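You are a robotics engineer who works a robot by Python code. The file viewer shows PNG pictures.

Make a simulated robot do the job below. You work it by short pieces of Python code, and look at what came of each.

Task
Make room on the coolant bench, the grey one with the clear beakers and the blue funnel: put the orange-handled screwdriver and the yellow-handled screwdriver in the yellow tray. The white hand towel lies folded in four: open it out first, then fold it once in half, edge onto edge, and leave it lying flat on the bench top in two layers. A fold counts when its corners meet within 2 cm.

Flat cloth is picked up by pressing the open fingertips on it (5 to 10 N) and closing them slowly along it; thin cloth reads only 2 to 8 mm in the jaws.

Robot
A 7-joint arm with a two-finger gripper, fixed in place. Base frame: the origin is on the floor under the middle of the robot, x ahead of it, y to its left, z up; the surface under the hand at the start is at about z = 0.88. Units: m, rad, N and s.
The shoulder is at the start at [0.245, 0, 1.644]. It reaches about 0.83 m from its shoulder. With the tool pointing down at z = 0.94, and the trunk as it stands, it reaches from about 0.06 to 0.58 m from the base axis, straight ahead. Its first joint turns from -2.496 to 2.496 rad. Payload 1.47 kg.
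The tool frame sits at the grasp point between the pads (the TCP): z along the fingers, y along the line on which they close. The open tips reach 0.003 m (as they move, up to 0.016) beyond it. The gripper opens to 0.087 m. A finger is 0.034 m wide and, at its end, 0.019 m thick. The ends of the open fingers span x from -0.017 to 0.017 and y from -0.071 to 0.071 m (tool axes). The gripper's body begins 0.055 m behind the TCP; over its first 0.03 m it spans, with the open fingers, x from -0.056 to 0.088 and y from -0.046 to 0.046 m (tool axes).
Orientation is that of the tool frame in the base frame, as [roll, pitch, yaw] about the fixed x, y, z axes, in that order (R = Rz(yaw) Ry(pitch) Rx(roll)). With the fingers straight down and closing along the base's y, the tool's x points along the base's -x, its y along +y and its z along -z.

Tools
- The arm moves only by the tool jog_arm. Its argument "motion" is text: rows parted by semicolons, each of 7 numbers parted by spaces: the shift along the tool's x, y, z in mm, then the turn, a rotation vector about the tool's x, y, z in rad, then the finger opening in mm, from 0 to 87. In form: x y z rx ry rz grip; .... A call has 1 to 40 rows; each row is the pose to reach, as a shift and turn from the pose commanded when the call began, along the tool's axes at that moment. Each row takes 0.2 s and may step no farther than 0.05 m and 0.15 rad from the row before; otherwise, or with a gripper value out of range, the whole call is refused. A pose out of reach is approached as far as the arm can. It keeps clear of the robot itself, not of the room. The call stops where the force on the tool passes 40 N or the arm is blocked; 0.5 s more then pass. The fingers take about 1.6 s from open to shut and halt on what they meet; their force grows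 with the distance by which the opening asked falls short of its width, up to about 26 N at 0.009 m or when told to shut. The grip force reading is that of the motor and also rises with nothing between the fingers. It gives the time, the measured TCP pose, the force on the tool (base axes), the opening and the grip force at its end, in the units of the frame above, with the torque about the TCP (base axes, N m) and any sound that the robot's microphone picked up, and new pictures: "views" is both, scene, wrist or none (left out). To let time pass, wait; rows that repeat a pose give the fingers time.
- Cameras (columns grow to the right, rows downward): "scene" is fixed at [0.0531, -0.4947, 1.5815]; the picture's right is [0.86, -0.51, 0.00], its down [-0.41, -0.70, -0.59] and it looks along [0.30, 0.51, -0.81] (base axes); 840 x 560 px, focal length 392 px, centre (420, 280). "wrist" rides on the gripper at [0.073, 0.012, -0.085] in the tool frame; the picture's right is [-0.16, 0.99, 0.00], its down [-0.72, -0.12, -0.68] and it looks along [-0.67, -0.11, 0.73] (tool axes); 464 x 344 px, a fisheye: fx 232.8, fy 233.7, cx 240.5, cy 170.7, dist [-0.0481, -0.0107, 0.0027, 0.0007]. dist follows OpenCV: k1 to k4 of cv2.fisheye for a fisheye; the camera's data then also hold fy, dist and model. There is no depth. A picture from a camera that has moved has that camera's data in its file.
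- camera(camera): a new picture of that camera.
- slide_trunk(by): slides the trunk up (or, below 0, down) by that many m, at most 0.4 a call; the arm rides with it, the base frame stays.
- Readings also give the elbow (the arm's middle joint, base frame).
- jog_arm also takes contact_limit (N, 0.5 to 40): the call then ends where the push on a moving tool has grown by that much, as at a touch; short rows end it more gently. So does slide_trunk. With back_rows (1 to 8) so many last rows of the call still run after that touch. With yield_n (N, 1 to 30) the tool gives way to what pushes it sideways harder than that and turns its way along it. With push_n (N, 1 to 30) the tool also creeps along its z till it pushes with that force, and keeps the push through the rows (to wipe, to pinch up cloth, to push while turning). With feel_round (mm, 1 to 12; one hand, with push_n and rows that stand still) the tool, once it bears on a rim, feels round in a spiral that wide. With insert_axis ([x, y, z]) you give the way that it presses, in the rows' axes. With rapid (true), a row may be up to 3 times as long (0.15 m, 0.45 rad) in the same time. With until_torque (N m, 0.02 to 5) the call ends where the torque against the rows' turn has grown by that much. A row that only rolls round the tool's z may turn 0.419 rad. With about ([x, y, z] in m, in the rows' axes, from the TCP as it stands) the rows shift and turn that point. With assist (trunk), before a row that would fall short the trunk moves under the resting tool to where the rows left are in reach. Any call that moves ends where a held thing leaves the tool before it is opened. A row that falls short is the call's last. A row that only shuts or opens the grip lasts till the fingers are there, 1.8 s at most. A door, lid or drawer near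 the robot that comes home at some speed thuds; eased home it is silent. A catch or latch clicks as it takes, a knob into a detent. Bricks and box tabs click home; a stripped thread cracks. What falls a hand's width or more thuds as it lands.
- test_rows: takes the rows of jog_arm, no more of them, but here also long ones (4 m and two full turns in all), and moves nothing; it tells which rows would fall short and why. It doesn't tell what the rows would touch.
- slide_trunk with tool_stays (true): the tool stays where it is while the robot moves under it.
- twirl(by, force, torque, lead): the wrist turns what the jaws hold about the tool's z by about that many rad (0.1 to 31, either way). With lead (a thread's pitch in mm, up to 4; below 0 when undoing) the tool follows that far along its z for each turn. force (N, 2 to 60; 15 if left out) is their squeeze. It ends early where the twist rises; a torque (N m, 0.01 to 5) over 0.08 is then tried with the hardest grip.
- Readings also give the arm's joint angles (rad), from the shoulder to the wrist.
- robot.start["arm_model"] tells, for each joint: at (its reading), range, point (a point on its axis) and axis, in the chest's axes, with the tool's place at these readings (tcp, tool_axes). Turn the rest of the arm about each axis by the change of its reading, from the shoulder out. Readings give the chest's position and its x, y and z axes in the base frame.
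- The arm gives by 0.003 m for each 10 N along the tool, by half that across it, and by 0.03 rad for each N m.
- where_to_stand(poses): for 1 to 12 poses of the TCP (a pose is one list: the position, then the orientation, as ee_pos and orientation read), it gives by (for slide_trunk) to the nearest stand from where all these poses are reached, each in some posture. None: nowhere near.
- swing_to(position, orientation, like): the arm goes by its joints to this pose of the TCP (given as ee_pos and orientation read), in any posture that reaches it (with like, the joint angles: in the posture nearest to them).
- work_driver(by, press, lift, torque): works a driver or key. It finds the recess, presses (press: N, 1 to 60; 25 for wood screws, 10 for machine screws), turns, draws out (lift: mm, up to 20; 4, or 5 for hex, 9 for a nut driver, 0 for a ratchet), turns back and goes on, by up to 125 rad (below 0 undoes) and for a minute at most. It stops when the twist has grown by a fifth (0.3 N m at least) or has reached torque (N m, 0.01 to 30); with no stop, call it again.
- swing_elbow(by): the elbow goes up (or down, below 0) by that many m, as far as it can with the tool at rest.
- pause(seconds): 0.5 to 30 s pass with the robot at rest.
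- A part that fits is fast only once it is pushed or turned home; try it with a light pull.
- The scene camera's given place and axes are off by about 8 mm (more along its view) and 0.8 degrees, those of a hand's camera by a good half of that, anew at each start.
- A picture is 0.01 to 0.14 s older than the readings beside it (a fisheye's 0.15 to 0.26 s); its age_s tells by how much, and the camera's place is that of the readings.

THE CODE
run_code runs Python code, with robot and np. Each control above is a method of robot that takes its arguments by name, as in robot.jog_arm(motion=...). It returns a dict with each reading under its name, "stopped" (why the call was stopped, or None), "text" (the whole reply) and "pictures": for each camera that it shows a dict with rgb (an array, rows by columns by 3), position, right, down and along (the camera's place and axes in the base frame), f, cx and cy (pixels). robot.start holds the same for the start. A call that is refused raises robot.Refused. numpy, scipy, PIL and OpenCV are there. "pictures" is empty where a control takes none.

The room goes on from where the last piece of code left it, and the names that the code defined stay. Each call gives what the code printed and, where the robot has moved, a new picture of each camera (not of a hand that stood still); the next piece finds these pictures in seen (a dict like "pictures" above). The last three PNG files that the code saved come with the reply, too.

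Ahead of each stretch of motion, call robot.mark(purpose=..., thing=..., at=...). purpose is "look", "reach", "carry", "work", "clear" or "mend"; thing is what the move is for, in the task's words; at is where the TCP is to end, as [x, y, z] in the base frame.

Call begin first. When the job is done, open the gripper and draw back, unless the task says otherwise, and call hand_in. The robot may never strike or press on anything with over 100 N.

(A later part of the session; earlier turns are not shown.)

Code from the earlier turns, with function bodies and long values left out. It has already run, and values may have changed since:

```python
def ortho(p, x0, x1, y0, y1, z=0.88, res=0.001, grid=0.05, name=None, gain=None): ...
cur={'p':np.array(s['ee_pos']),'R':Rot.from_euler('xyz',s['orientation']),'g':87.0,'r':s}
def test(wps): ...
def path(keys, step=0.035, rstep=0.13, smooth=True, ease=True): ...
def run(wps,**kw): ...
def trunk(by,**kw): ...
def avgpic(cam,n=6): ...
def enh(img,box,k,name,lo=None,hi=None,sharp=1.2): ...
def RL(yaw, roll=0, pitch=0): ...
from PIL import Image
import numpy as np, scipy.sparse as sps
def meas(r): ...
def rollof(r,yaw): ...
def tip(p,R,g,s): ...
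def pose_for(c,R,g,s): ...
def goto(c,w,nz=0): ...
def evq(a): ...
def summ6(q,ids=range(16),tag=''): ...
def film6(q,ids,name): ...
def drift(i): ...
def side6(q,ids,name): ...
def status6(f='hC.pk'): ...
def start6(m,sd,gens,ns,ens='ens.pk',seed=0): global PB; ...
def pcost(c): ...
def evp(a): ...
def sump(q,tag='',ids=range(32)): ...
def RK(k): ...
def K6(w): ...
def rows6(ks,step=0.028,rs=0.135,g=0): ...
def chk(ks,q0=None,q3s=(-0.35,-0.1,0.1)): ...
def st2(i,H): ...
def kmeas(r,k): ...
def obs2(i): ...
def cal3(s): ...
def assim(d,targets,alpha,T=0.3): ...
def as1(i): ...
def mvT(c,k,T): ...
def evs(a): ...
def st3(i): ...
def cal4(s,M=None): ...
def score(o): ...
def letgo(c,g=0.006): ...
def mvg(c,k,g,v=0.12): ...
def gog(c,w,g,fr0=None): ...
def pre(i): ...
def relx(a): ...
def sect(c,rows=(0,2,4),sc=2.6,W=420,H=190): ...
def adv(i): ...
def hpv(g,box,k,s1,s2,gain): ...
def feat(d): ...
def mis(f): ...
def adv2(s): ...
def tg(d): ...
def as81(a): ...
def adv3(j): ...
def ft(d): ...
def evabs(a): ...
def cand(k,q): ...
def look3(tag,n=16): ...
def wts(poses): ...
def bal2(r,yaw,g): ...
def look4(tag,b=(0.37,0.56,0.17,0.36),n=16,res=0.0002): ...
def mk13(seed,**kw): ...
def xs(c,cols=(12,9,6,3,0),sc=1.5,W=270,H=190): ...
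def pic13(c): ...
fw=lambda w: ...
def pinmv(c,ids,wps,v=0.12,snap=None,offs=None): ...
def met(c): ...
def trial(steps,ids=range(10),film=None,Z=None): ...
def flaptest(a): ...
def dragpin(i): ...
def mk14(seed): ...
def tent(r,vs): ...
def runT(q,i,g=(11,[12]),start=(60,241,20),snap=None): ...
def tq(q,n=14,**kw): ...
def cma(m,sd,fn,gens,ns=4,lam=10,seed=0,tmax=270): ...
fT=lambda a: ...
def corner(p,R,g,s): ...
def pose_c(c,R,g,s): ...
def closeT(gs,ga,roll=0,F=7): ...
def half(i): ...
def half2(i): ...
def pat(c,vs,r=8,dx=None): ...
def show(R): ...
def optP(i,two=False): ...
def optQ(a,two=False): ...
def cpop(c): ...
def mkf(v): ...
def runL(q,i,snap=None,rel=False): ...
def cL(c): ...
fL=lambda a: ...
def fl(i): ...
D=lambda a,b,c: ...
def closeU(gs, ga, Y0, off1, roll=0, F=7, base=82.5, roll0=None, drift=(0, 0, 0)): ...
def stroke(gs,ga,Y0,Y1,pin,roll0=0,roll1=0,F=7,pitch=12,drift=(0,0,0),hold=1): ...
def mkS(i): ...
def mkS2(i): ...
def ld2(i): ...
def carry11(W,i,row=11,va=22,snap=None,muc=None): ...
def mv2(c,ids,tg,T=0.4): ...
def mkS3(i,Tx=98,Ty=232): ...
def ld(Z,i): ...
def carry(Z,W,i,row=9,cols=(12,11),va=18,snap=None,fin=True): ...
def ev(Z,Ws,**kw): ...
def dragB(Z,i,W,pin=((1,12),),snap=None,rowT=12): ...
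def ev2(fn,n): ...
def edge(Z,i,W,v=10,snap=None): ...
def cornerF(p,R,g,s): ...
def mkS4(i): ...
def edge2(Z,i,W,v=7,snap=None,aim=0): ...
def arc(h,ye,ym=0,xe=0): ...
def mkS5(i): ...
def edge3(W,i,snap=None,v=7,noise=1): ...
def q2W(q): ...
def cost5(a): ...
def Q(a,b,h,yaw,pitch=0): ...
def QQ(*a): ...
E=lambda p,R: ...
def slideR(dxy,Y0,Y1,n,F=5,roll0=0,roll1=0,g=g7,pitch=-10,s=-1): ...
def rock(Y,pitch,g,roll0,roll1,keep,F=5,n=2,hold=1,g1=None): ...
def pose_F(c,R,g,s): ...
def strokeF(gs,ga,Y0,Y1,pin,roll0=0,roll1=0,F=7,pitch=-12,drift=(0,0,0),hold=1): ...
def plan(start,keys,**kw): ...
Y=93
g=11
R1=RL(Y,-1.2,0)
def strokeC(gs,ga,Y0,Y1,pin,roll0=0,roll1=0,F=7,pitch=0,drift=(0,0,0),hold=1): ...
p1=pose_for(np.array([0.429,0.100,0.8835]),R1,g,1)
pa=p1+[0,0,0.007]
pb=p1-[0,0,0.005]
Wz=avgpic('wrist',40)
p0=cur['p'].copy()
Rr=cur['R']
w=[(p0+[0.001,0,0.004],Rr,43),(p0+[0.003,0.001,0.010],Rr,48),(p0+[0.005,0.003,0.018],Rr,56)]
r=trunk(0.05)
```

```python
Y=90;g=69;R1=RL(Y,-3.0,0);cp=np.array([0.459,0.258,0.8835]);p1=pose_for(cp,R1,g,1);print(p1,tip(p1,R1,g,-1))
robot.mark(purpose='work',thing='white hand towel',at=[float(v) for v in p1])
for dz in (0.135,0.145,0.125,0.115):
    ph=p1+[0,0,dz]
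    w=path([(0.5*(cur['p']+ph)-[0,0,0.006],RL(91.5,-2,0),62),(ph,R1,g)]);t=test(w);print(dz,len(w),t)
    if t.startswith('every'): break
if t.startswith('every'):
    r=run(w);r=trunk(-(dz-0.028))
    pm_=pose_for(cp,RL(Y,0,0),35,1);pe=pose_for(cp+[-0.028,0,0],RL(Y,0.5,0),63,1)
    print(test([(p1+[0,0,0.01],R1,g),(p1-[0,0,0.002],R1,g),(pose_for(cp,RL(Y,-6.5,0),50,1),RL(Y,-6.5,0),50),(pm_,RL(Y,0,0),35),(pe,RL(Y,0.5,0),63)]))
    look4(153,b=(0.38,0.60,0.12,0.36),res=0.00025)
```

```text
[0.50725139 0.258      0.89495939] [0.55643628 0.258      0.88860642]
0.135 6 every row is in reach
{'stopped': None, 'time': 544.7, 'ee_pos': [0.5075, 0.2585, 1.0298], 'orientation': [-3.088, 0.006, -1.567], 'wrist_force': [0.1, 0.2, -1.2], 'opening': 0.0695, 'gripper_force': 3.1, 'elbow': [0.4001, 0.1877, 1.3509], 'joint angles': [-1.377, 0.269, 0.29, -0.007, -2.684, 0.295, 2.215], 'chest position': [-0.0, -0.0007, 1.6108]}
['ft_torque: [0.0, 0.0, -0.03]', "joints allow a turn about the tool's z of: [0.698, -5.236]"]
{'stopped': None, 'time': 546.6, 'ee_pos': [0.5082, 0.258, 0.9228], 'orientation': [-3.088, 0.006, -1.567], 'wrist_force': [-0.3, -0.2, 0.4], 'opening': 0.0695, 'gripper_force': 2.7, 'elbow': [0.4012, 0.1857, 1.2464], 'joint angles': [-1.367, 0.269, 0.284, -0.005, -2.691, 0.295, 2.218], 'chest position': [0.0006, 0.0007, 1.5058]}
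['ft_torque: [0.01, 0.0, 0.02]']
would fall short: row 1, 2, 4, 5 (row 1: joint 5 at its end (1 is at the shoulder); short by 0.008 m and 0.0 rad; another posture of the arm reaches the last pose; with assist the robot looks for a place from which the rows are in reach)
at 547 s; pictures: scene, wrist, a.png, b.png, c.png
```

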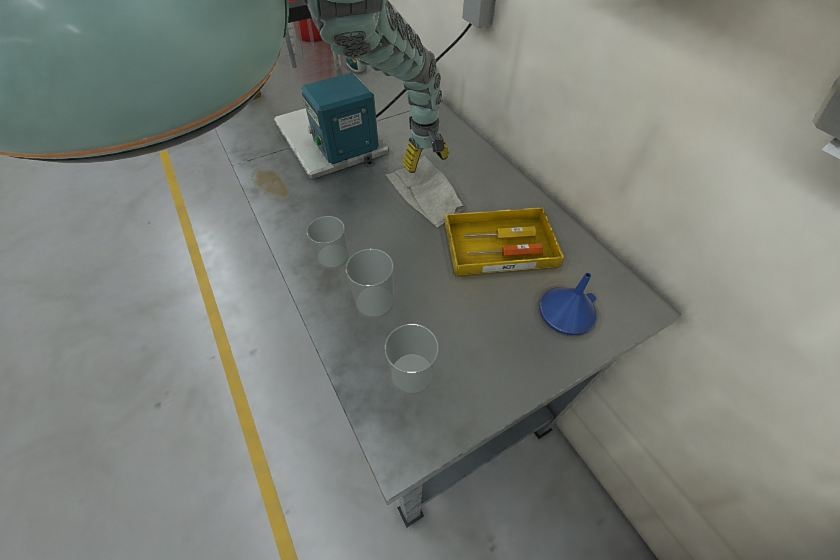

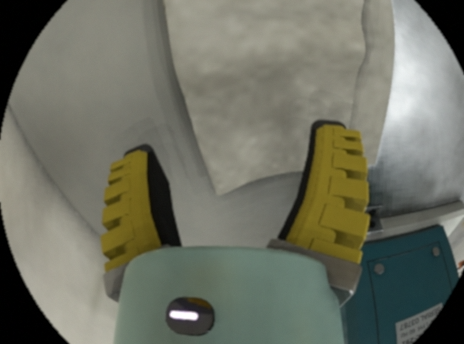

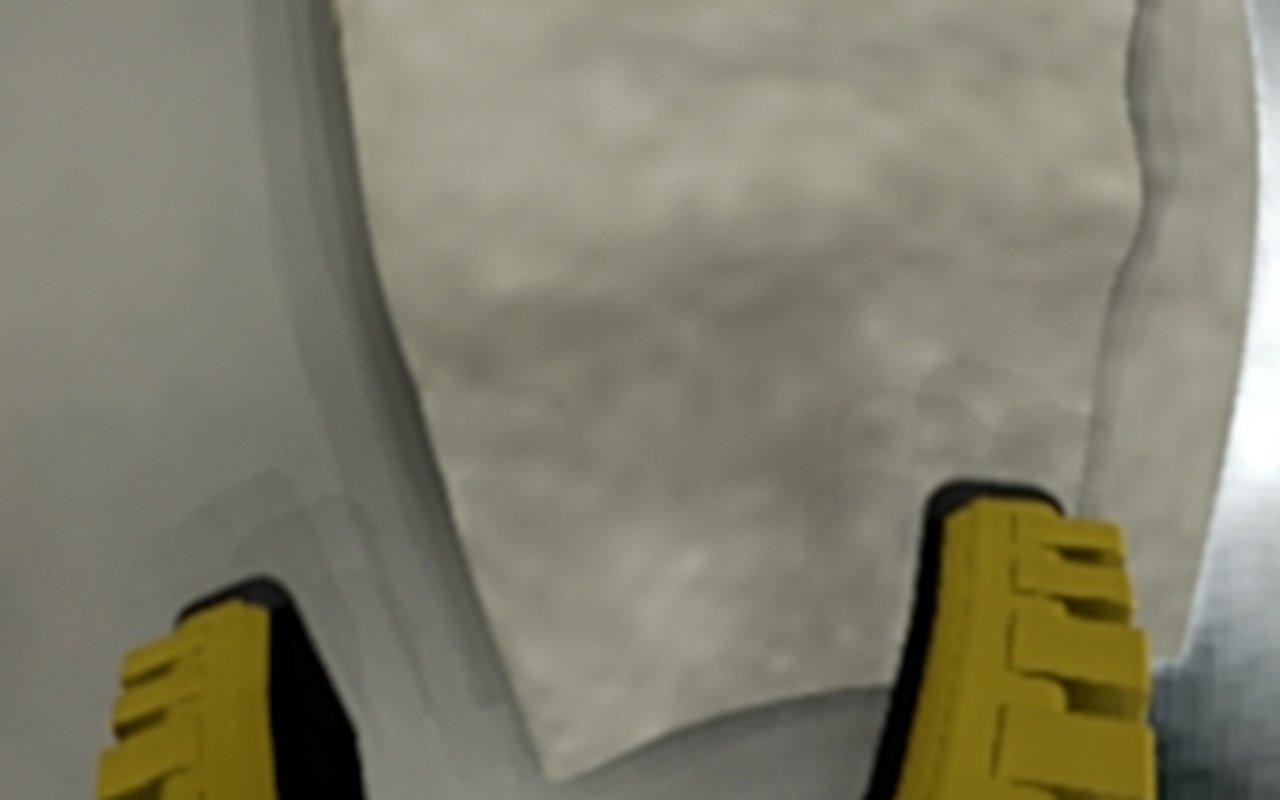

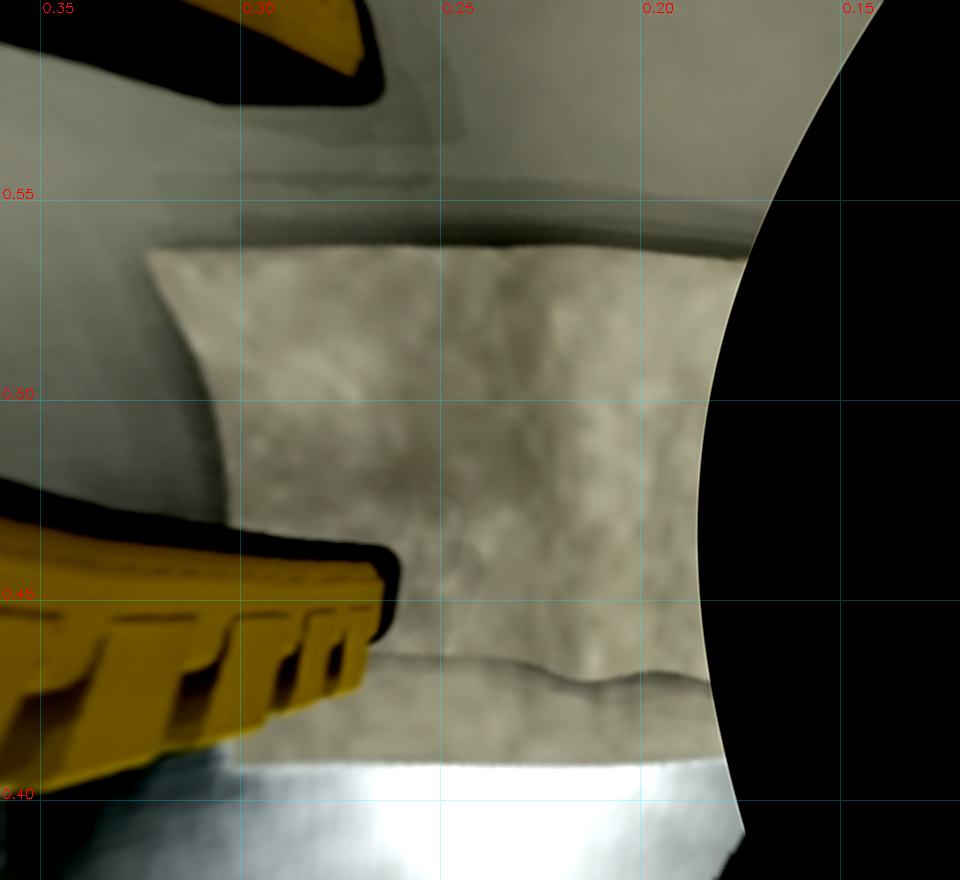

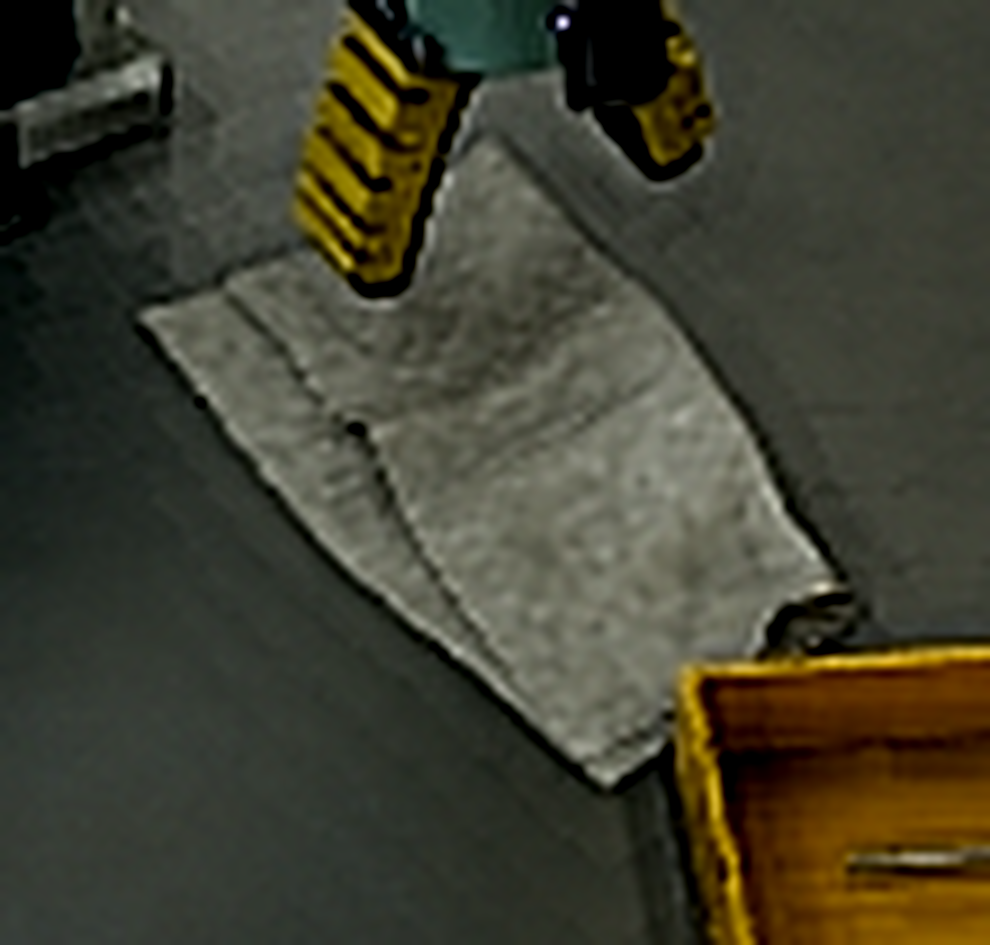

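```python
r=trunk(-0.04,tool_stays=True)
seq=[(p1+[0,0,0.01],R1,g),(p1-[0,0,0.002],R1,g),(pose_for(cp,RL(Y,-6.5,0),50,1),RL(Y,-6.5,0),50),(pm_,RL(Y,0,0),35),(pe,RL(Y,0.5,0),63)]
print(test(seq))
print([(j['range']) for j in robot.start['arm_model']['joints']] if 'joints' in robot.start['arm_model'] else robot.start['arm_model'].keys())
```

```text
{'stopped': None, 'time': 548.3, 'ee_pos': [0.5078, 0.2578, 0.923], 'orientation': [-3.088, 0.003, -1.567], 'wrist_force': [-0.2, 0.4, 0.7], 'opening': 0.0695, 'gripper_force': 2.8, 'elbow': [0.3977, 0.2155, 1.256], 'joint angles': [-1.606, 0.358, 0.442, -0.127, -2.632, 0.253, 1.983], 'chest position': [-0.0002, -0.0004, 1.4636]}
['ft_torque: [0.01, 0.01, 0.01]']
every row is in reach
dict_keys(['at', 'range', 'point', 'axis', 'slides', 'tcp', 'tool_axes'])
at 548 s; pictures: scene, wrist
```

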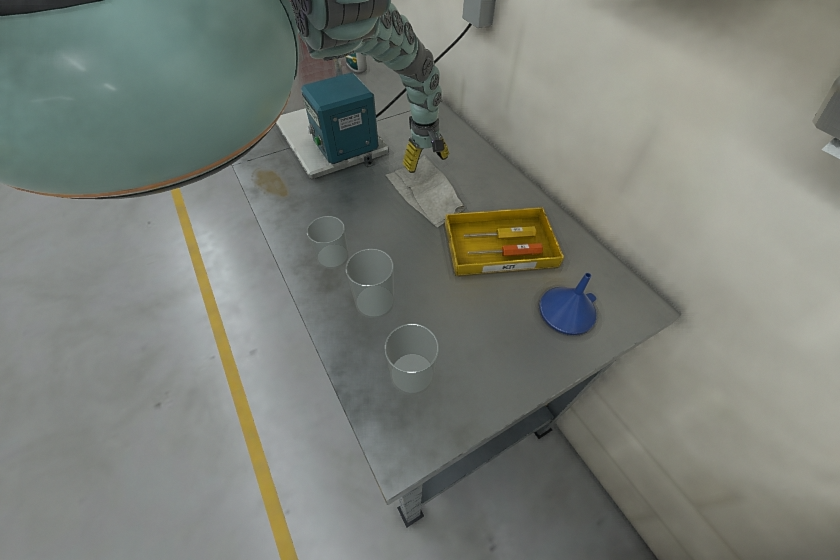

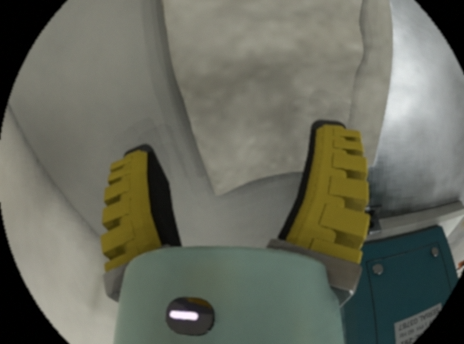

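```python
def seqC(items,ga,roll0,Y,pin,F=5,pitch=0,hold=1):
    cf=tip(cur['p'],RL(Y,roll0,pitch),ga,pin);items=list(items)+[items[-1]]*hold;prev=[(ga,roll0)]+items[:-1];w=[]
    for (g_,_),(gl,rl) in zip(items,prev):
        Rk=RL(Y,rl,pitch);w.append((pose_for(cf,Rk,gl,pin),Rk,g_))
    r=run(w,push_n=F);print(bal2(r,Y,items[-1][0]),rollof(r,Y));return r
cp=np.array([0.457,0.258,0.8835]);p1=pose_for(cp,R1,g,1)
pa=p1+[0,0,0.008];pb=p1-[0,0,0.006]
r=run([(0.5*(cur['p']+pa),R1,g),(pa,R1,g)])
r=run([(pa*(1-f)+pb*f,R1,g) for f in (0.25,0.5,0.75,1)],contact_limit=3.5)
print(r['ee_pos'],bal2(r,Y,g),rollof(r,Y))
cur['R']=R1
r=seqC([(66,-3.0),(63,-3.2),(60,-4.2),(57,-5.3),(54,-6.0),(51,-6.4),(48,-6.4)],69,-3.0,90,1,F=5)
pm,Rm=meas(r);print(tip(pm,Rm,48,1),tip(pm,Rm,48,-1))
look4(154,b=(0.38,0.60,0.12,0.36),res=0.00025)
```

```text
{'stopped': None, 'time': 549.2, 'ee_pos': [0.5062, 0.2574, 0.9032], 'orientation': [-3.09, 0.003, -1.576], 'wrist_force': [0.0, -0.1, 0.0], 'opening': 0.0695, 'gripper_force': 2.8, 'elbow': [0.3924, 0.201, 1.2282], 'joint angles': [-1.593, 0.295, 0.401, -0.063, -2.555, 0.286, 2.098], 'chest position': [-0.0002, -0.0004, 1.4631]}
['ft_torque: [-0.04, 0.02, -0.03]', "joints allow a turn about the tool's z of: [0.873, -5.411]"]
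{'stopped': "stopped in row 4: the force on the tool changed by as much as was asked; the commanded pose now lies on the row's line, as far along as the tool got", 'time': 550.6, 'ee_pos': [0.505, 0.2589, 0.8969], 'orientation': [-3.091, 0.003, -1.577], 'wrist_force': [-0.3, -0.2, 1.7], 'opening': 0.07, 'gripper_force': 3.5, 'elbow': [0.3941, 0.1968, 1.2175], 'joint angles': [-1.543, 0.278, 0.37, -0.033, -2.573, 0.298, 2.157], 'chest position': [0.0, 0.0006, 1.4637]}
['ft_torque: [-0.02, 0.09, -0.02]', "joints allow a turn about the tool's z of: [0.873, -5.411]", "stopped in row 4: the force on the tool changed by as much as was asked; the commanded pose now lies on the row's line, as far along as the tool got"]
[0.505, 0.2589, 0.8969] (np.float64(1.7), np.float64(51.4), np.float64(0.3), 'half span', 48.8) (np.float64(-2.8985182745409195), np.float64(0.1536887576874419))
{'stopped': None, 'time': 552.6, 'ee_pos': [0.494, 0.2598, 0.9015], 'orientation': [-3.037, -0.002, -1.577], 'wrist_force': [0.4, 0.6, 3.5], 'opening': 0.0492, 'gripper_force': 3.8, 'elbow': [0.3777, 0.2164, 1.2329], 'joint angles': [-1.677, 0.323, 0.417, -0.117, -2.578, 0.23, 2.086], 'chest position': [0.0002, 0.0007, 1.4637]}
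['ft_torque: [0.03, 0.14, -0.04]', "joints allow a turn about the tool's z of: [0.873, -5.585]"]
(np.float64(3.5), np.float64(41.6), np.float64(-0.4), 'half span', 38.0) (np.float64(-5.980975143545843), np.float64(-0.15107194428974616))
[0.45766501 0.2599903  0.88394199] [0.53318866 0.25953762 0.89187026]
at 553 s; pictures: scene, wrist, a.png, b.png, c.png
```

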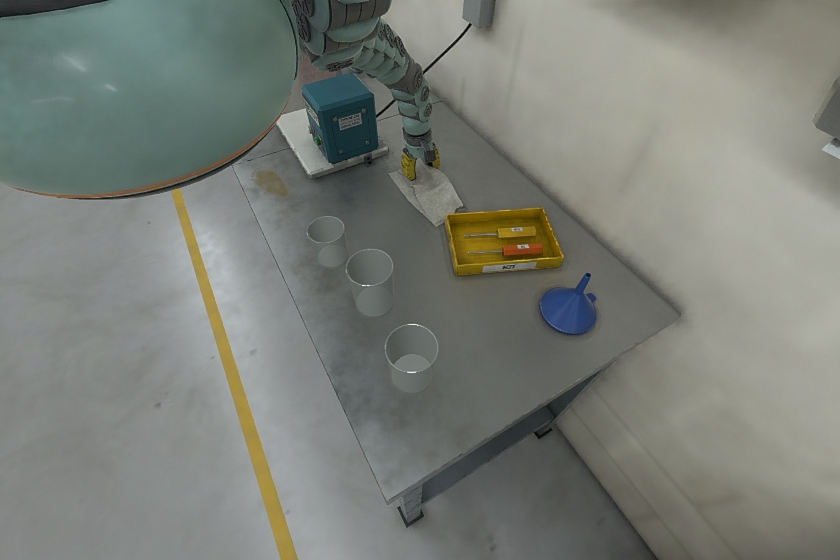

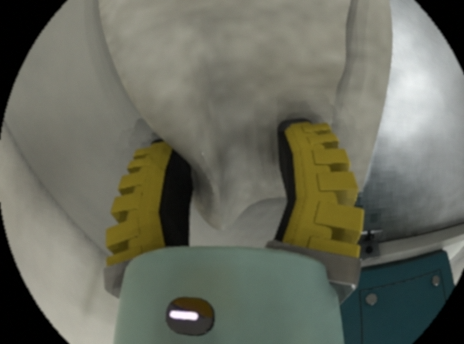

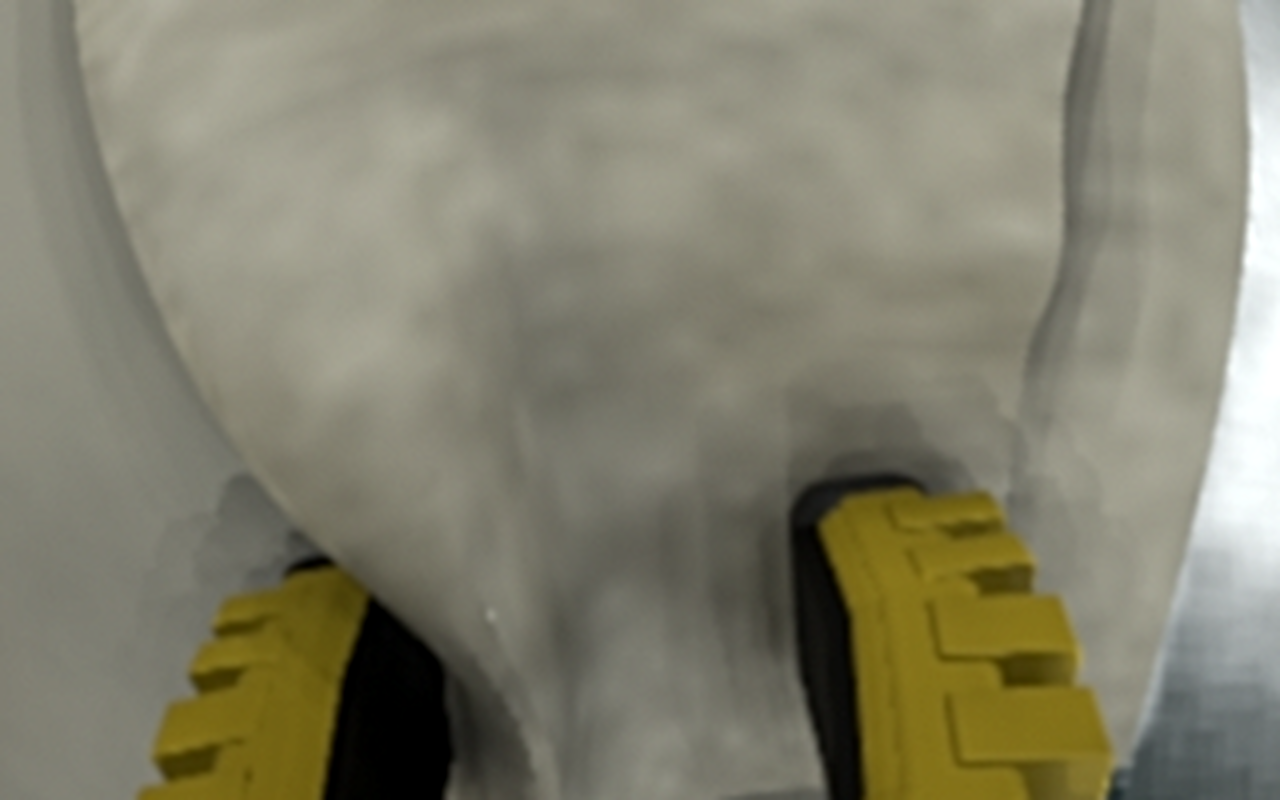

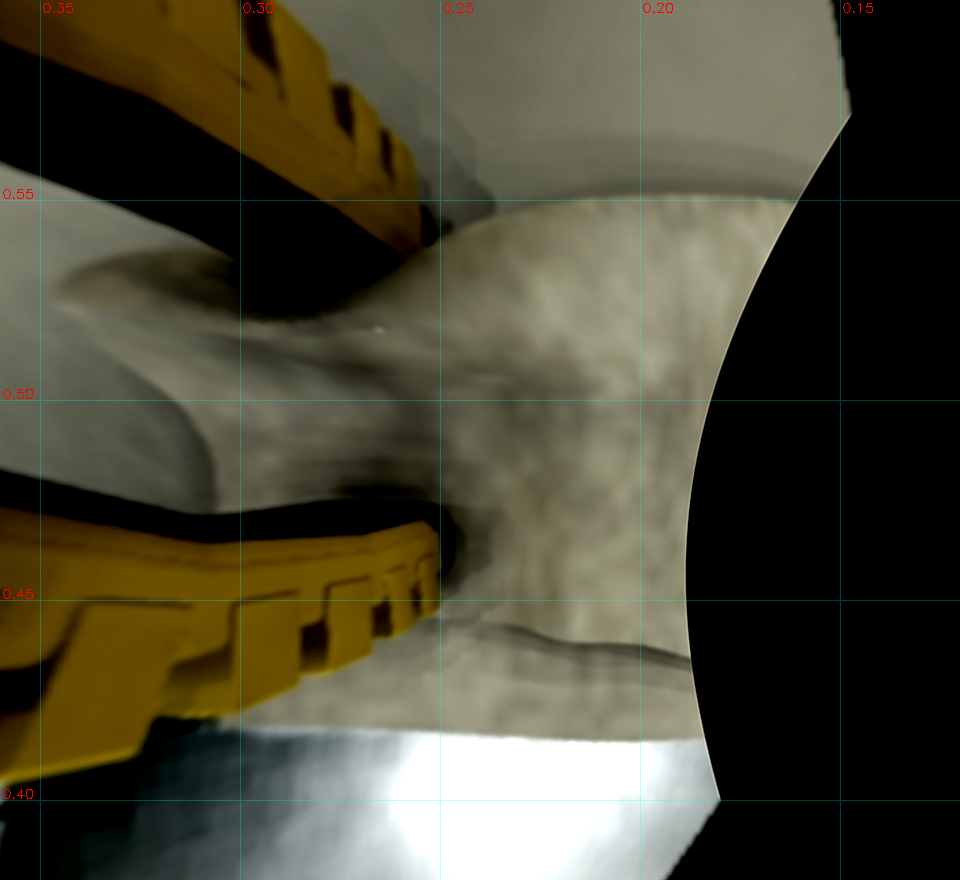

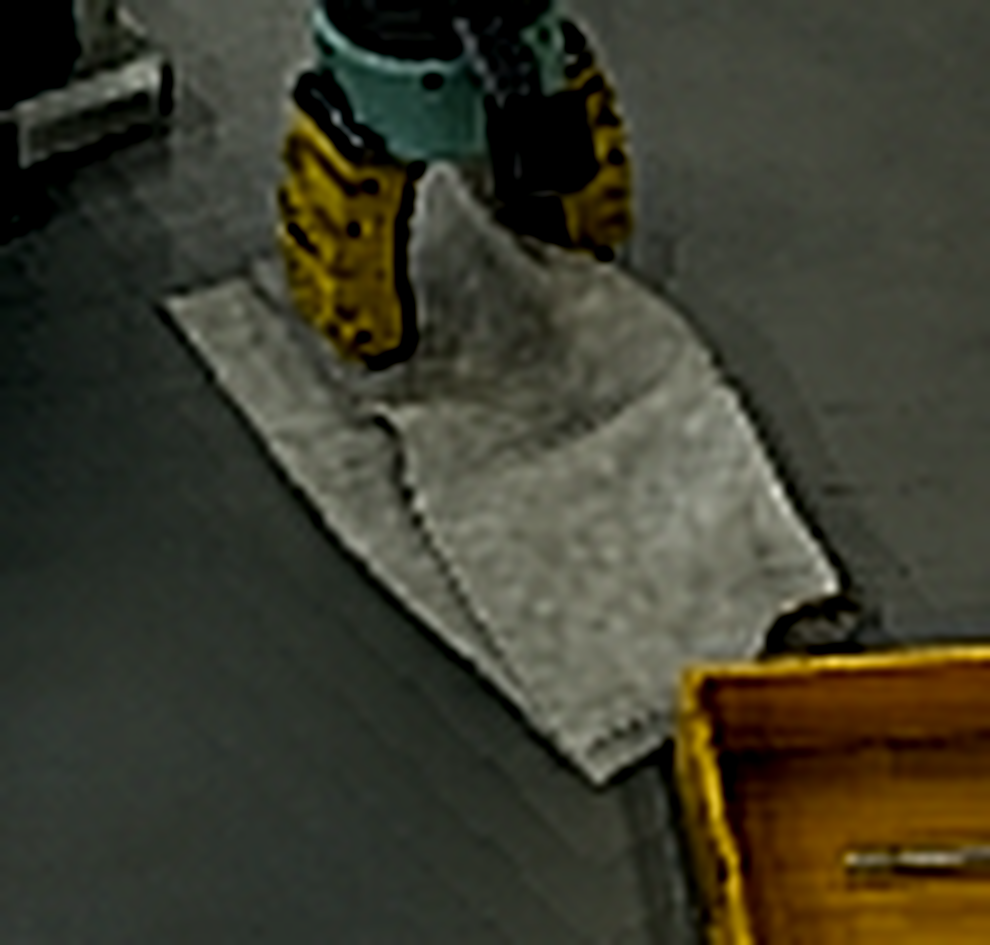

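```python
cur['R']=RL(90,-6.2,0)
r=seqC([(46,-5.2),(44,-3.8),(44,-2.2),(44,-0.8),(44,0.4)],48,-6.2,90,1,F=6,hold=2)
pm,Rm=meas(r);print(tip(pm,Rm,44,1),tip(pm,Rm,44,-1))
look4(155,b=(0.38,0.60,0.12,0.36),res=0.00025)
```

```text
{'stopped': None, 'time': 554.6, 'ee_pos': [0.4929, 0.2603, 0.8978], 'orientation': [-3.141, -0.002, -1.573], 'wrist_force': [-0.1, -0.3, 3.6], 'opening': 0.0458, 'gripper_force': 3.9, 'elbow': [0.3939, 0.1987, 1.2217], 'joint angles': [-1.553, 0.284, 0.377, -0.044, -2.545, 0.309, 2.124], 'chest position': [0.0002, 0.0006, 1.4637]}
['ft_torque: [0.01, 0.12, 0.02]', "joints allow a turn about the tool's z of: [0.873, -5.411]"]
(np.float64(3.6), np.float64(32.9), np.float64(0.1), 'half span', 35.9) (np.float64(-0.03370394304009853), np.float64(-0.11466601334245591))
[0.45699851 0.26035045 0.88346535] [0.52881833 0.26019226 0.88350791]
at 555 s; pictures: scene, wrist, a.png, b.png, c.png
```

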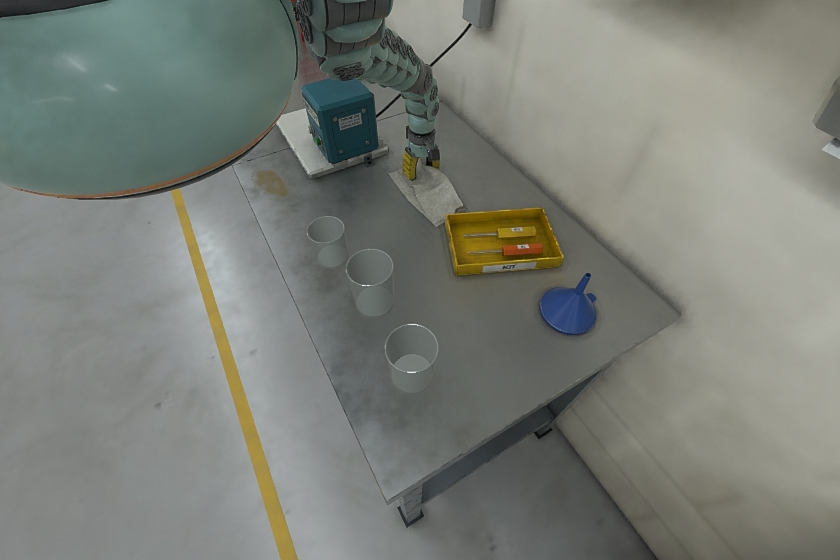

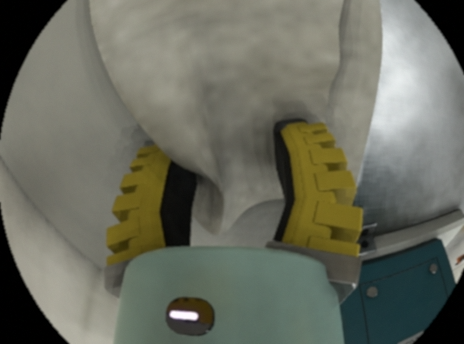

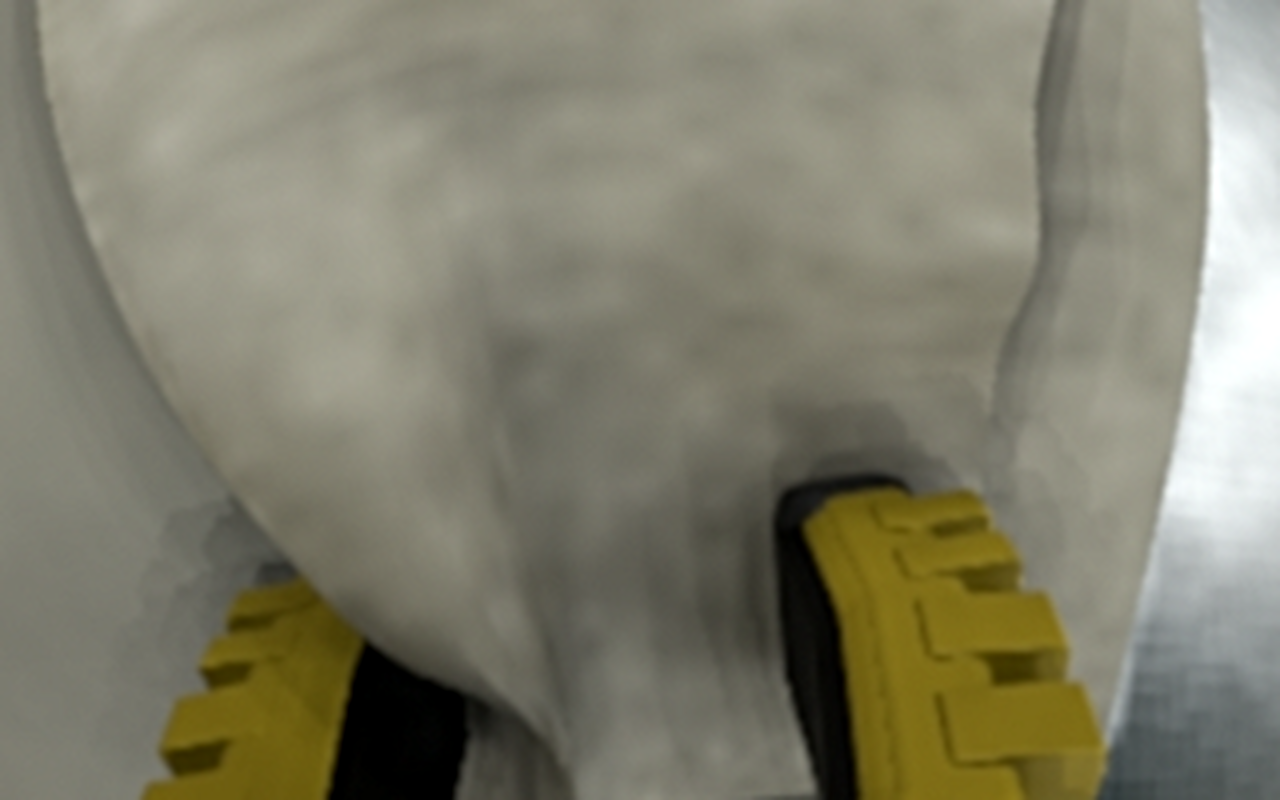

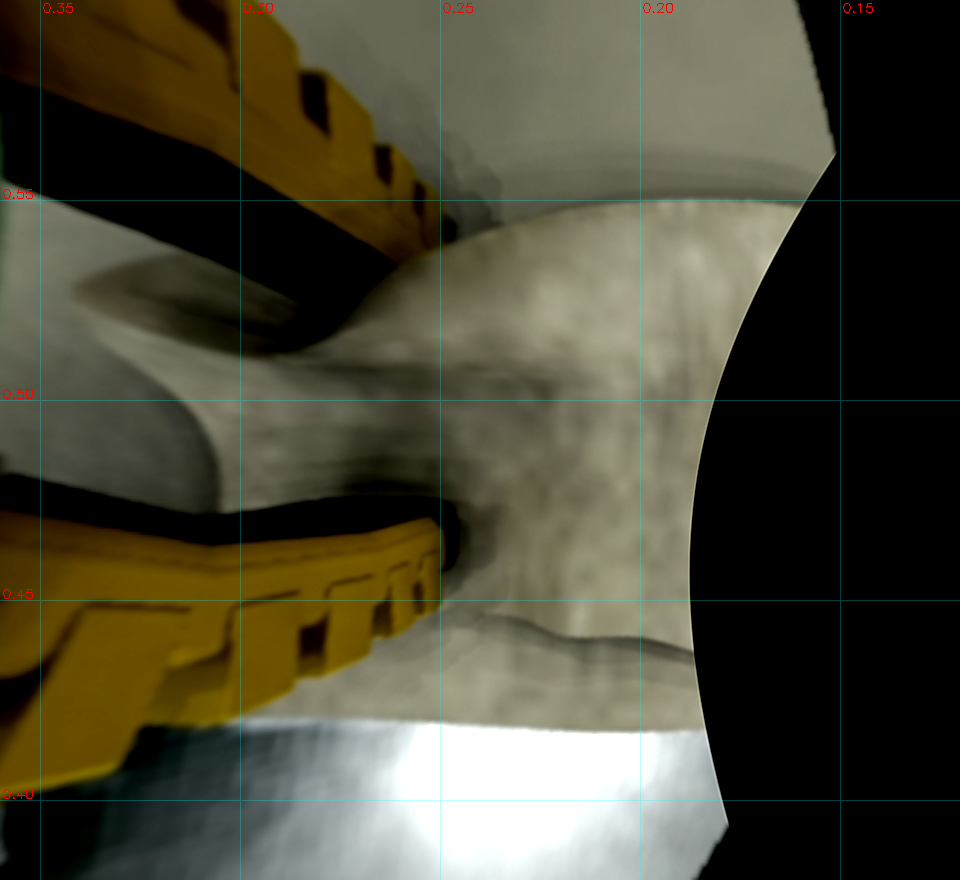

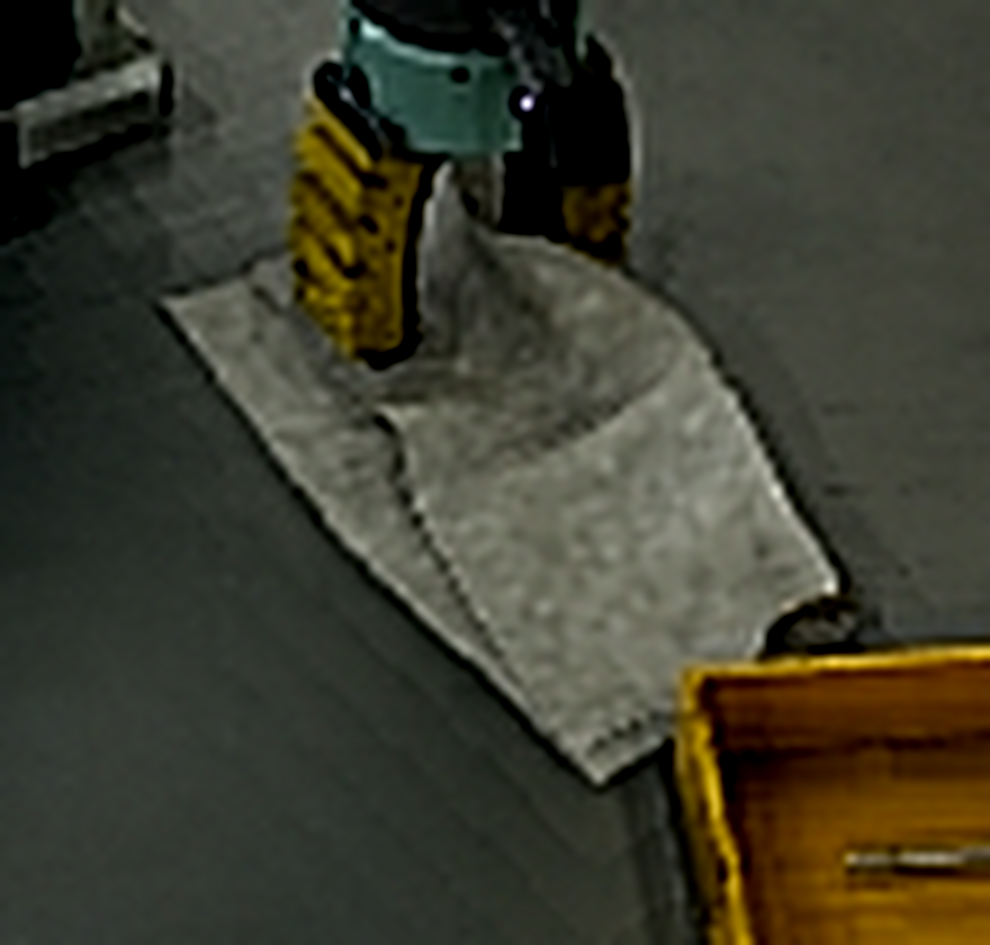

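```python
cur['R']=RL(90,0.2,0)
r=seqC([(44,0.9),(44,1.5)],44,0.2,90,1,F=7,hold=3)
pm,Rm=meas(r);print(tip(pm,Rm,44,1),tip(pm,Rm,44,-1))
look4(156,b=(0.38,0.60,0.12,0.36),res=0.00025)
enh(W156['rgb'],(120,110,320,260),6,'a.png',lo=20,hi=170,sharp=1.0)
```

```text
{'stopped': None, 'time': 556.2, 'ee_pos': [0.4944, 0.2613, 0.8974], 'orientation': [3.11, -0.003, -1.571], 'wrist_force': [0.2, -0.1, 6.7], 'opening': 0.046, 'gripper_force': 5.2, 'elbow': [0.4, 0.1894, 1.212], 'joint angles': [-1.48, 0.269, 0.349, -0.009, -2.559, 0.337, 2.155], 'chest position': [0.0002, 0.0007, 1.4637]}
['mean force: [-0.36, -0.31, 6.86]', 'ft_torque: [0.03, 0.21, 0.01]', "joints allow a turn about the tool's z of: [0.873, -5.236]"]
(np.float64(6.7), np.float64(31.8), np.float64(-0.2), 'half span', 35.9) (np.float64(1.809859569991462), np.float64(-0.17143269161842328))
[0.45805579 0.26126789 0.88422811] [0.52983995 0.26124646 0.88195951]
at 556 s; pictures: scene, wrist, b.png, c.png, a.png
```

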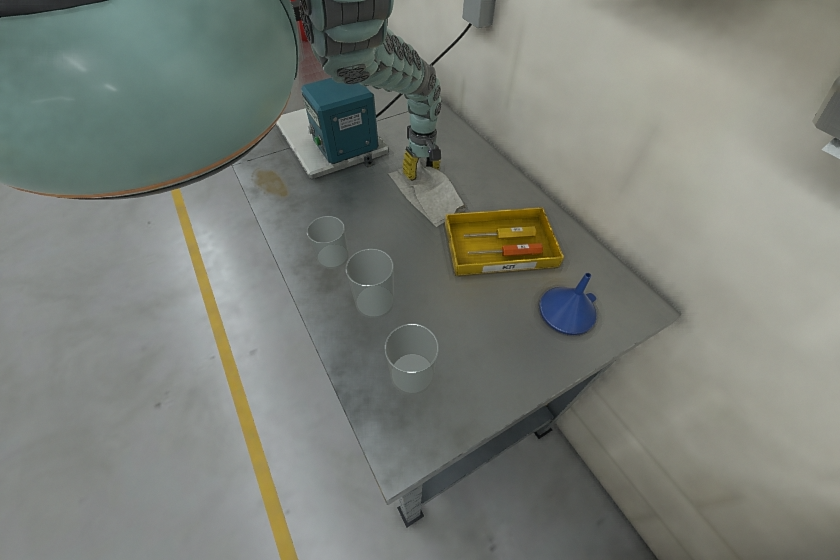

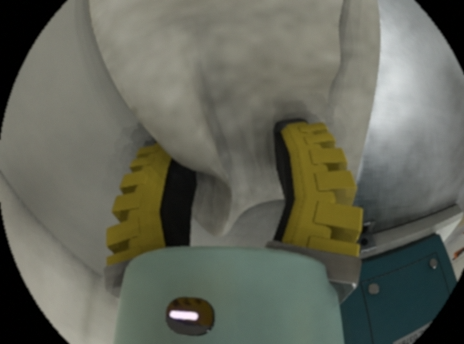

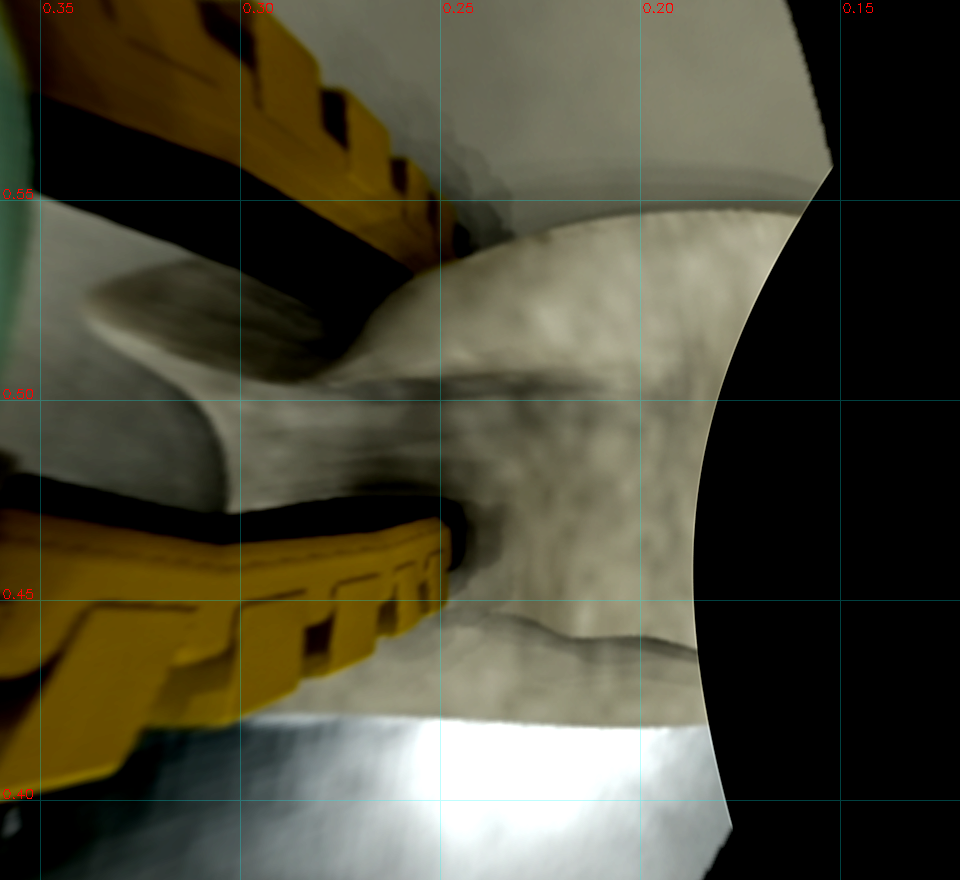

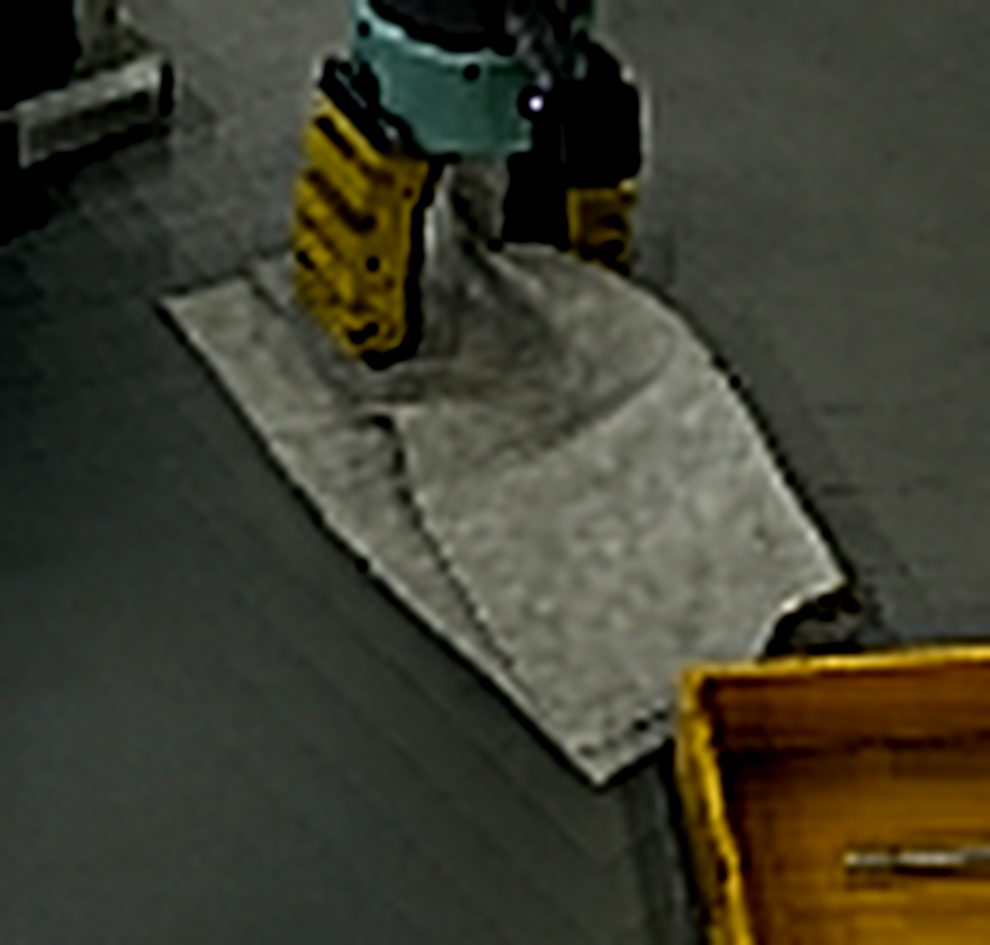

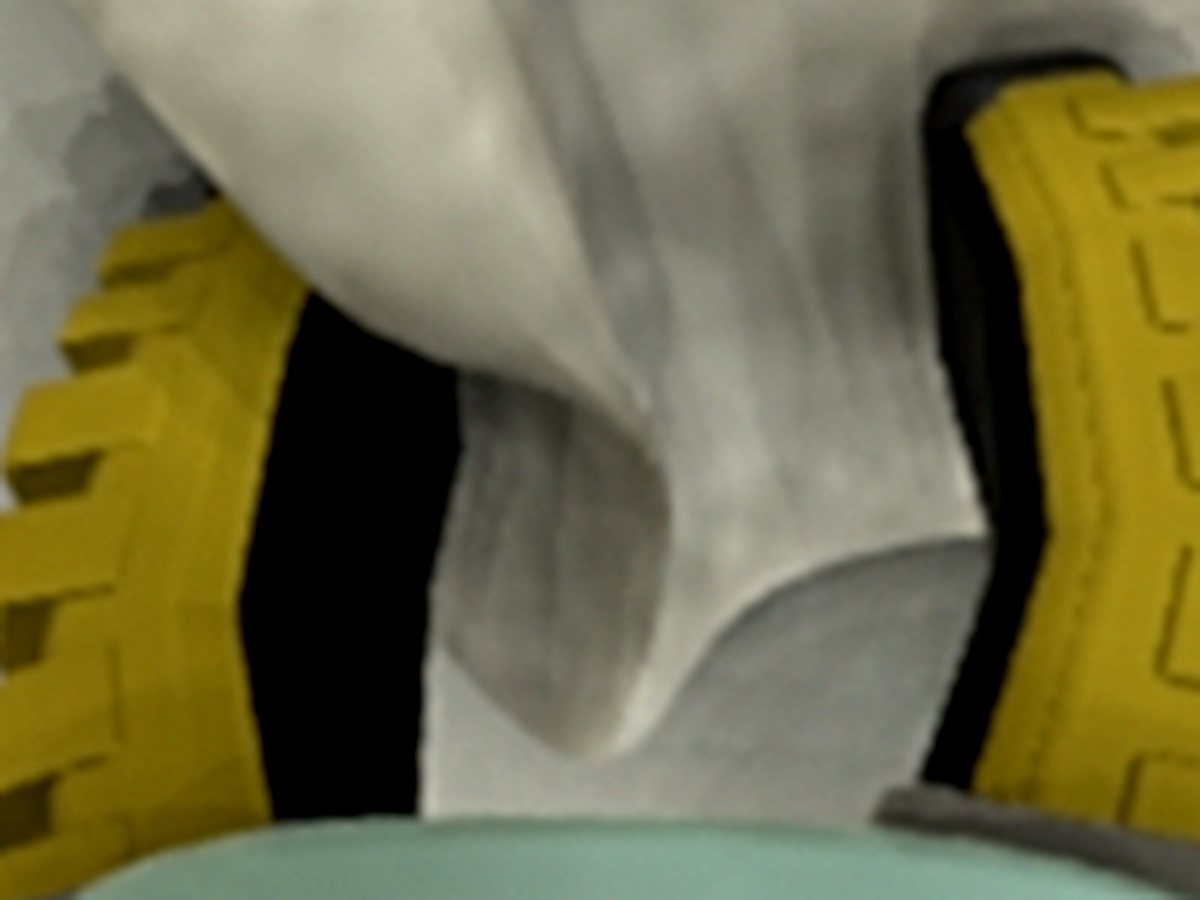

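```python
r=trunk(-0.02,tool_stays=True);print(bal2(r,90,44))
cur['R']=RL(90,1.8,0)
r=seqC([(44,2.4),(44,3.0)],44,1.8,90,1,F=7,hold=3)
pm,Rm=meas(r);print(tip(pm,Rm,44,1),tip(pm,Rm,44,-1))
look4(157,b=(0.38,0.60,0.12,0.36),res=0.00025)
enh(W157['rgb'],(120,110,320,260),6,'a.png',lo=20,hi=170,sharp=1.0)
```

```text
{'stopped': None, 'time': 557.1, 'ee_pos': [0.4944, 0.261, 0.8976], 'orientation': [3.11, -0.003, -1.573], 'wrist_force': [0.8, -0.5, 2.8], 'opening': 0.0456, 'gripper_force': 4.5, 'elbow': [0.397, 0.2059, 1.2138], 'joint angles': [-1.618, 0.309, 0.431, -0.07, -2.52, 0.321, 2.04], 'chest position': [-0.0001, 0.0001, 1.4451]}
['ft_torque: [-0.06, 0.12, 0.04]']
(np.float64(2.8), np.float64(46.9), np.float64(-0.8), 'half span', 35.9)
{'stopped': None, 'time': 558.4, 'ee_pos': [0.495, 0.2606, 0.8964], 'orientation': [3.098, -0.004, -1.572], 'wrist_force': [-1.2, -0.2, 6.3], 'opening': 0.0462, 'gripper_force': 4.5, 'elbow': [0.4016, 0.2051, 1.2156], 'joint angles': [-1.593, 0.302, 0.421, -0.056, -2.522, 0.333, 2.058], 'chest position': [0.0001, 0.0003, 1.4456]}
['mean force: [-1.12, 0.01, 8.93]', 'ft_torque: [0.04, -0.07, -0.01]', "joints allow a turn about the tool's z of: [0.873, -5.411]"]
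(np.float64(6.3), np.float64(-13.8), np.float64(1.2), 'half span', 35.9) (np.float64(2.497157870140434), np.float64(-0.22595918378944413))
[0.45850032 0.26059299 0.88366522] [0.53025202 0.26049411 0.88053541]
at 558 s; pictures: scene, wrist, b.png, c.png, a.png
```

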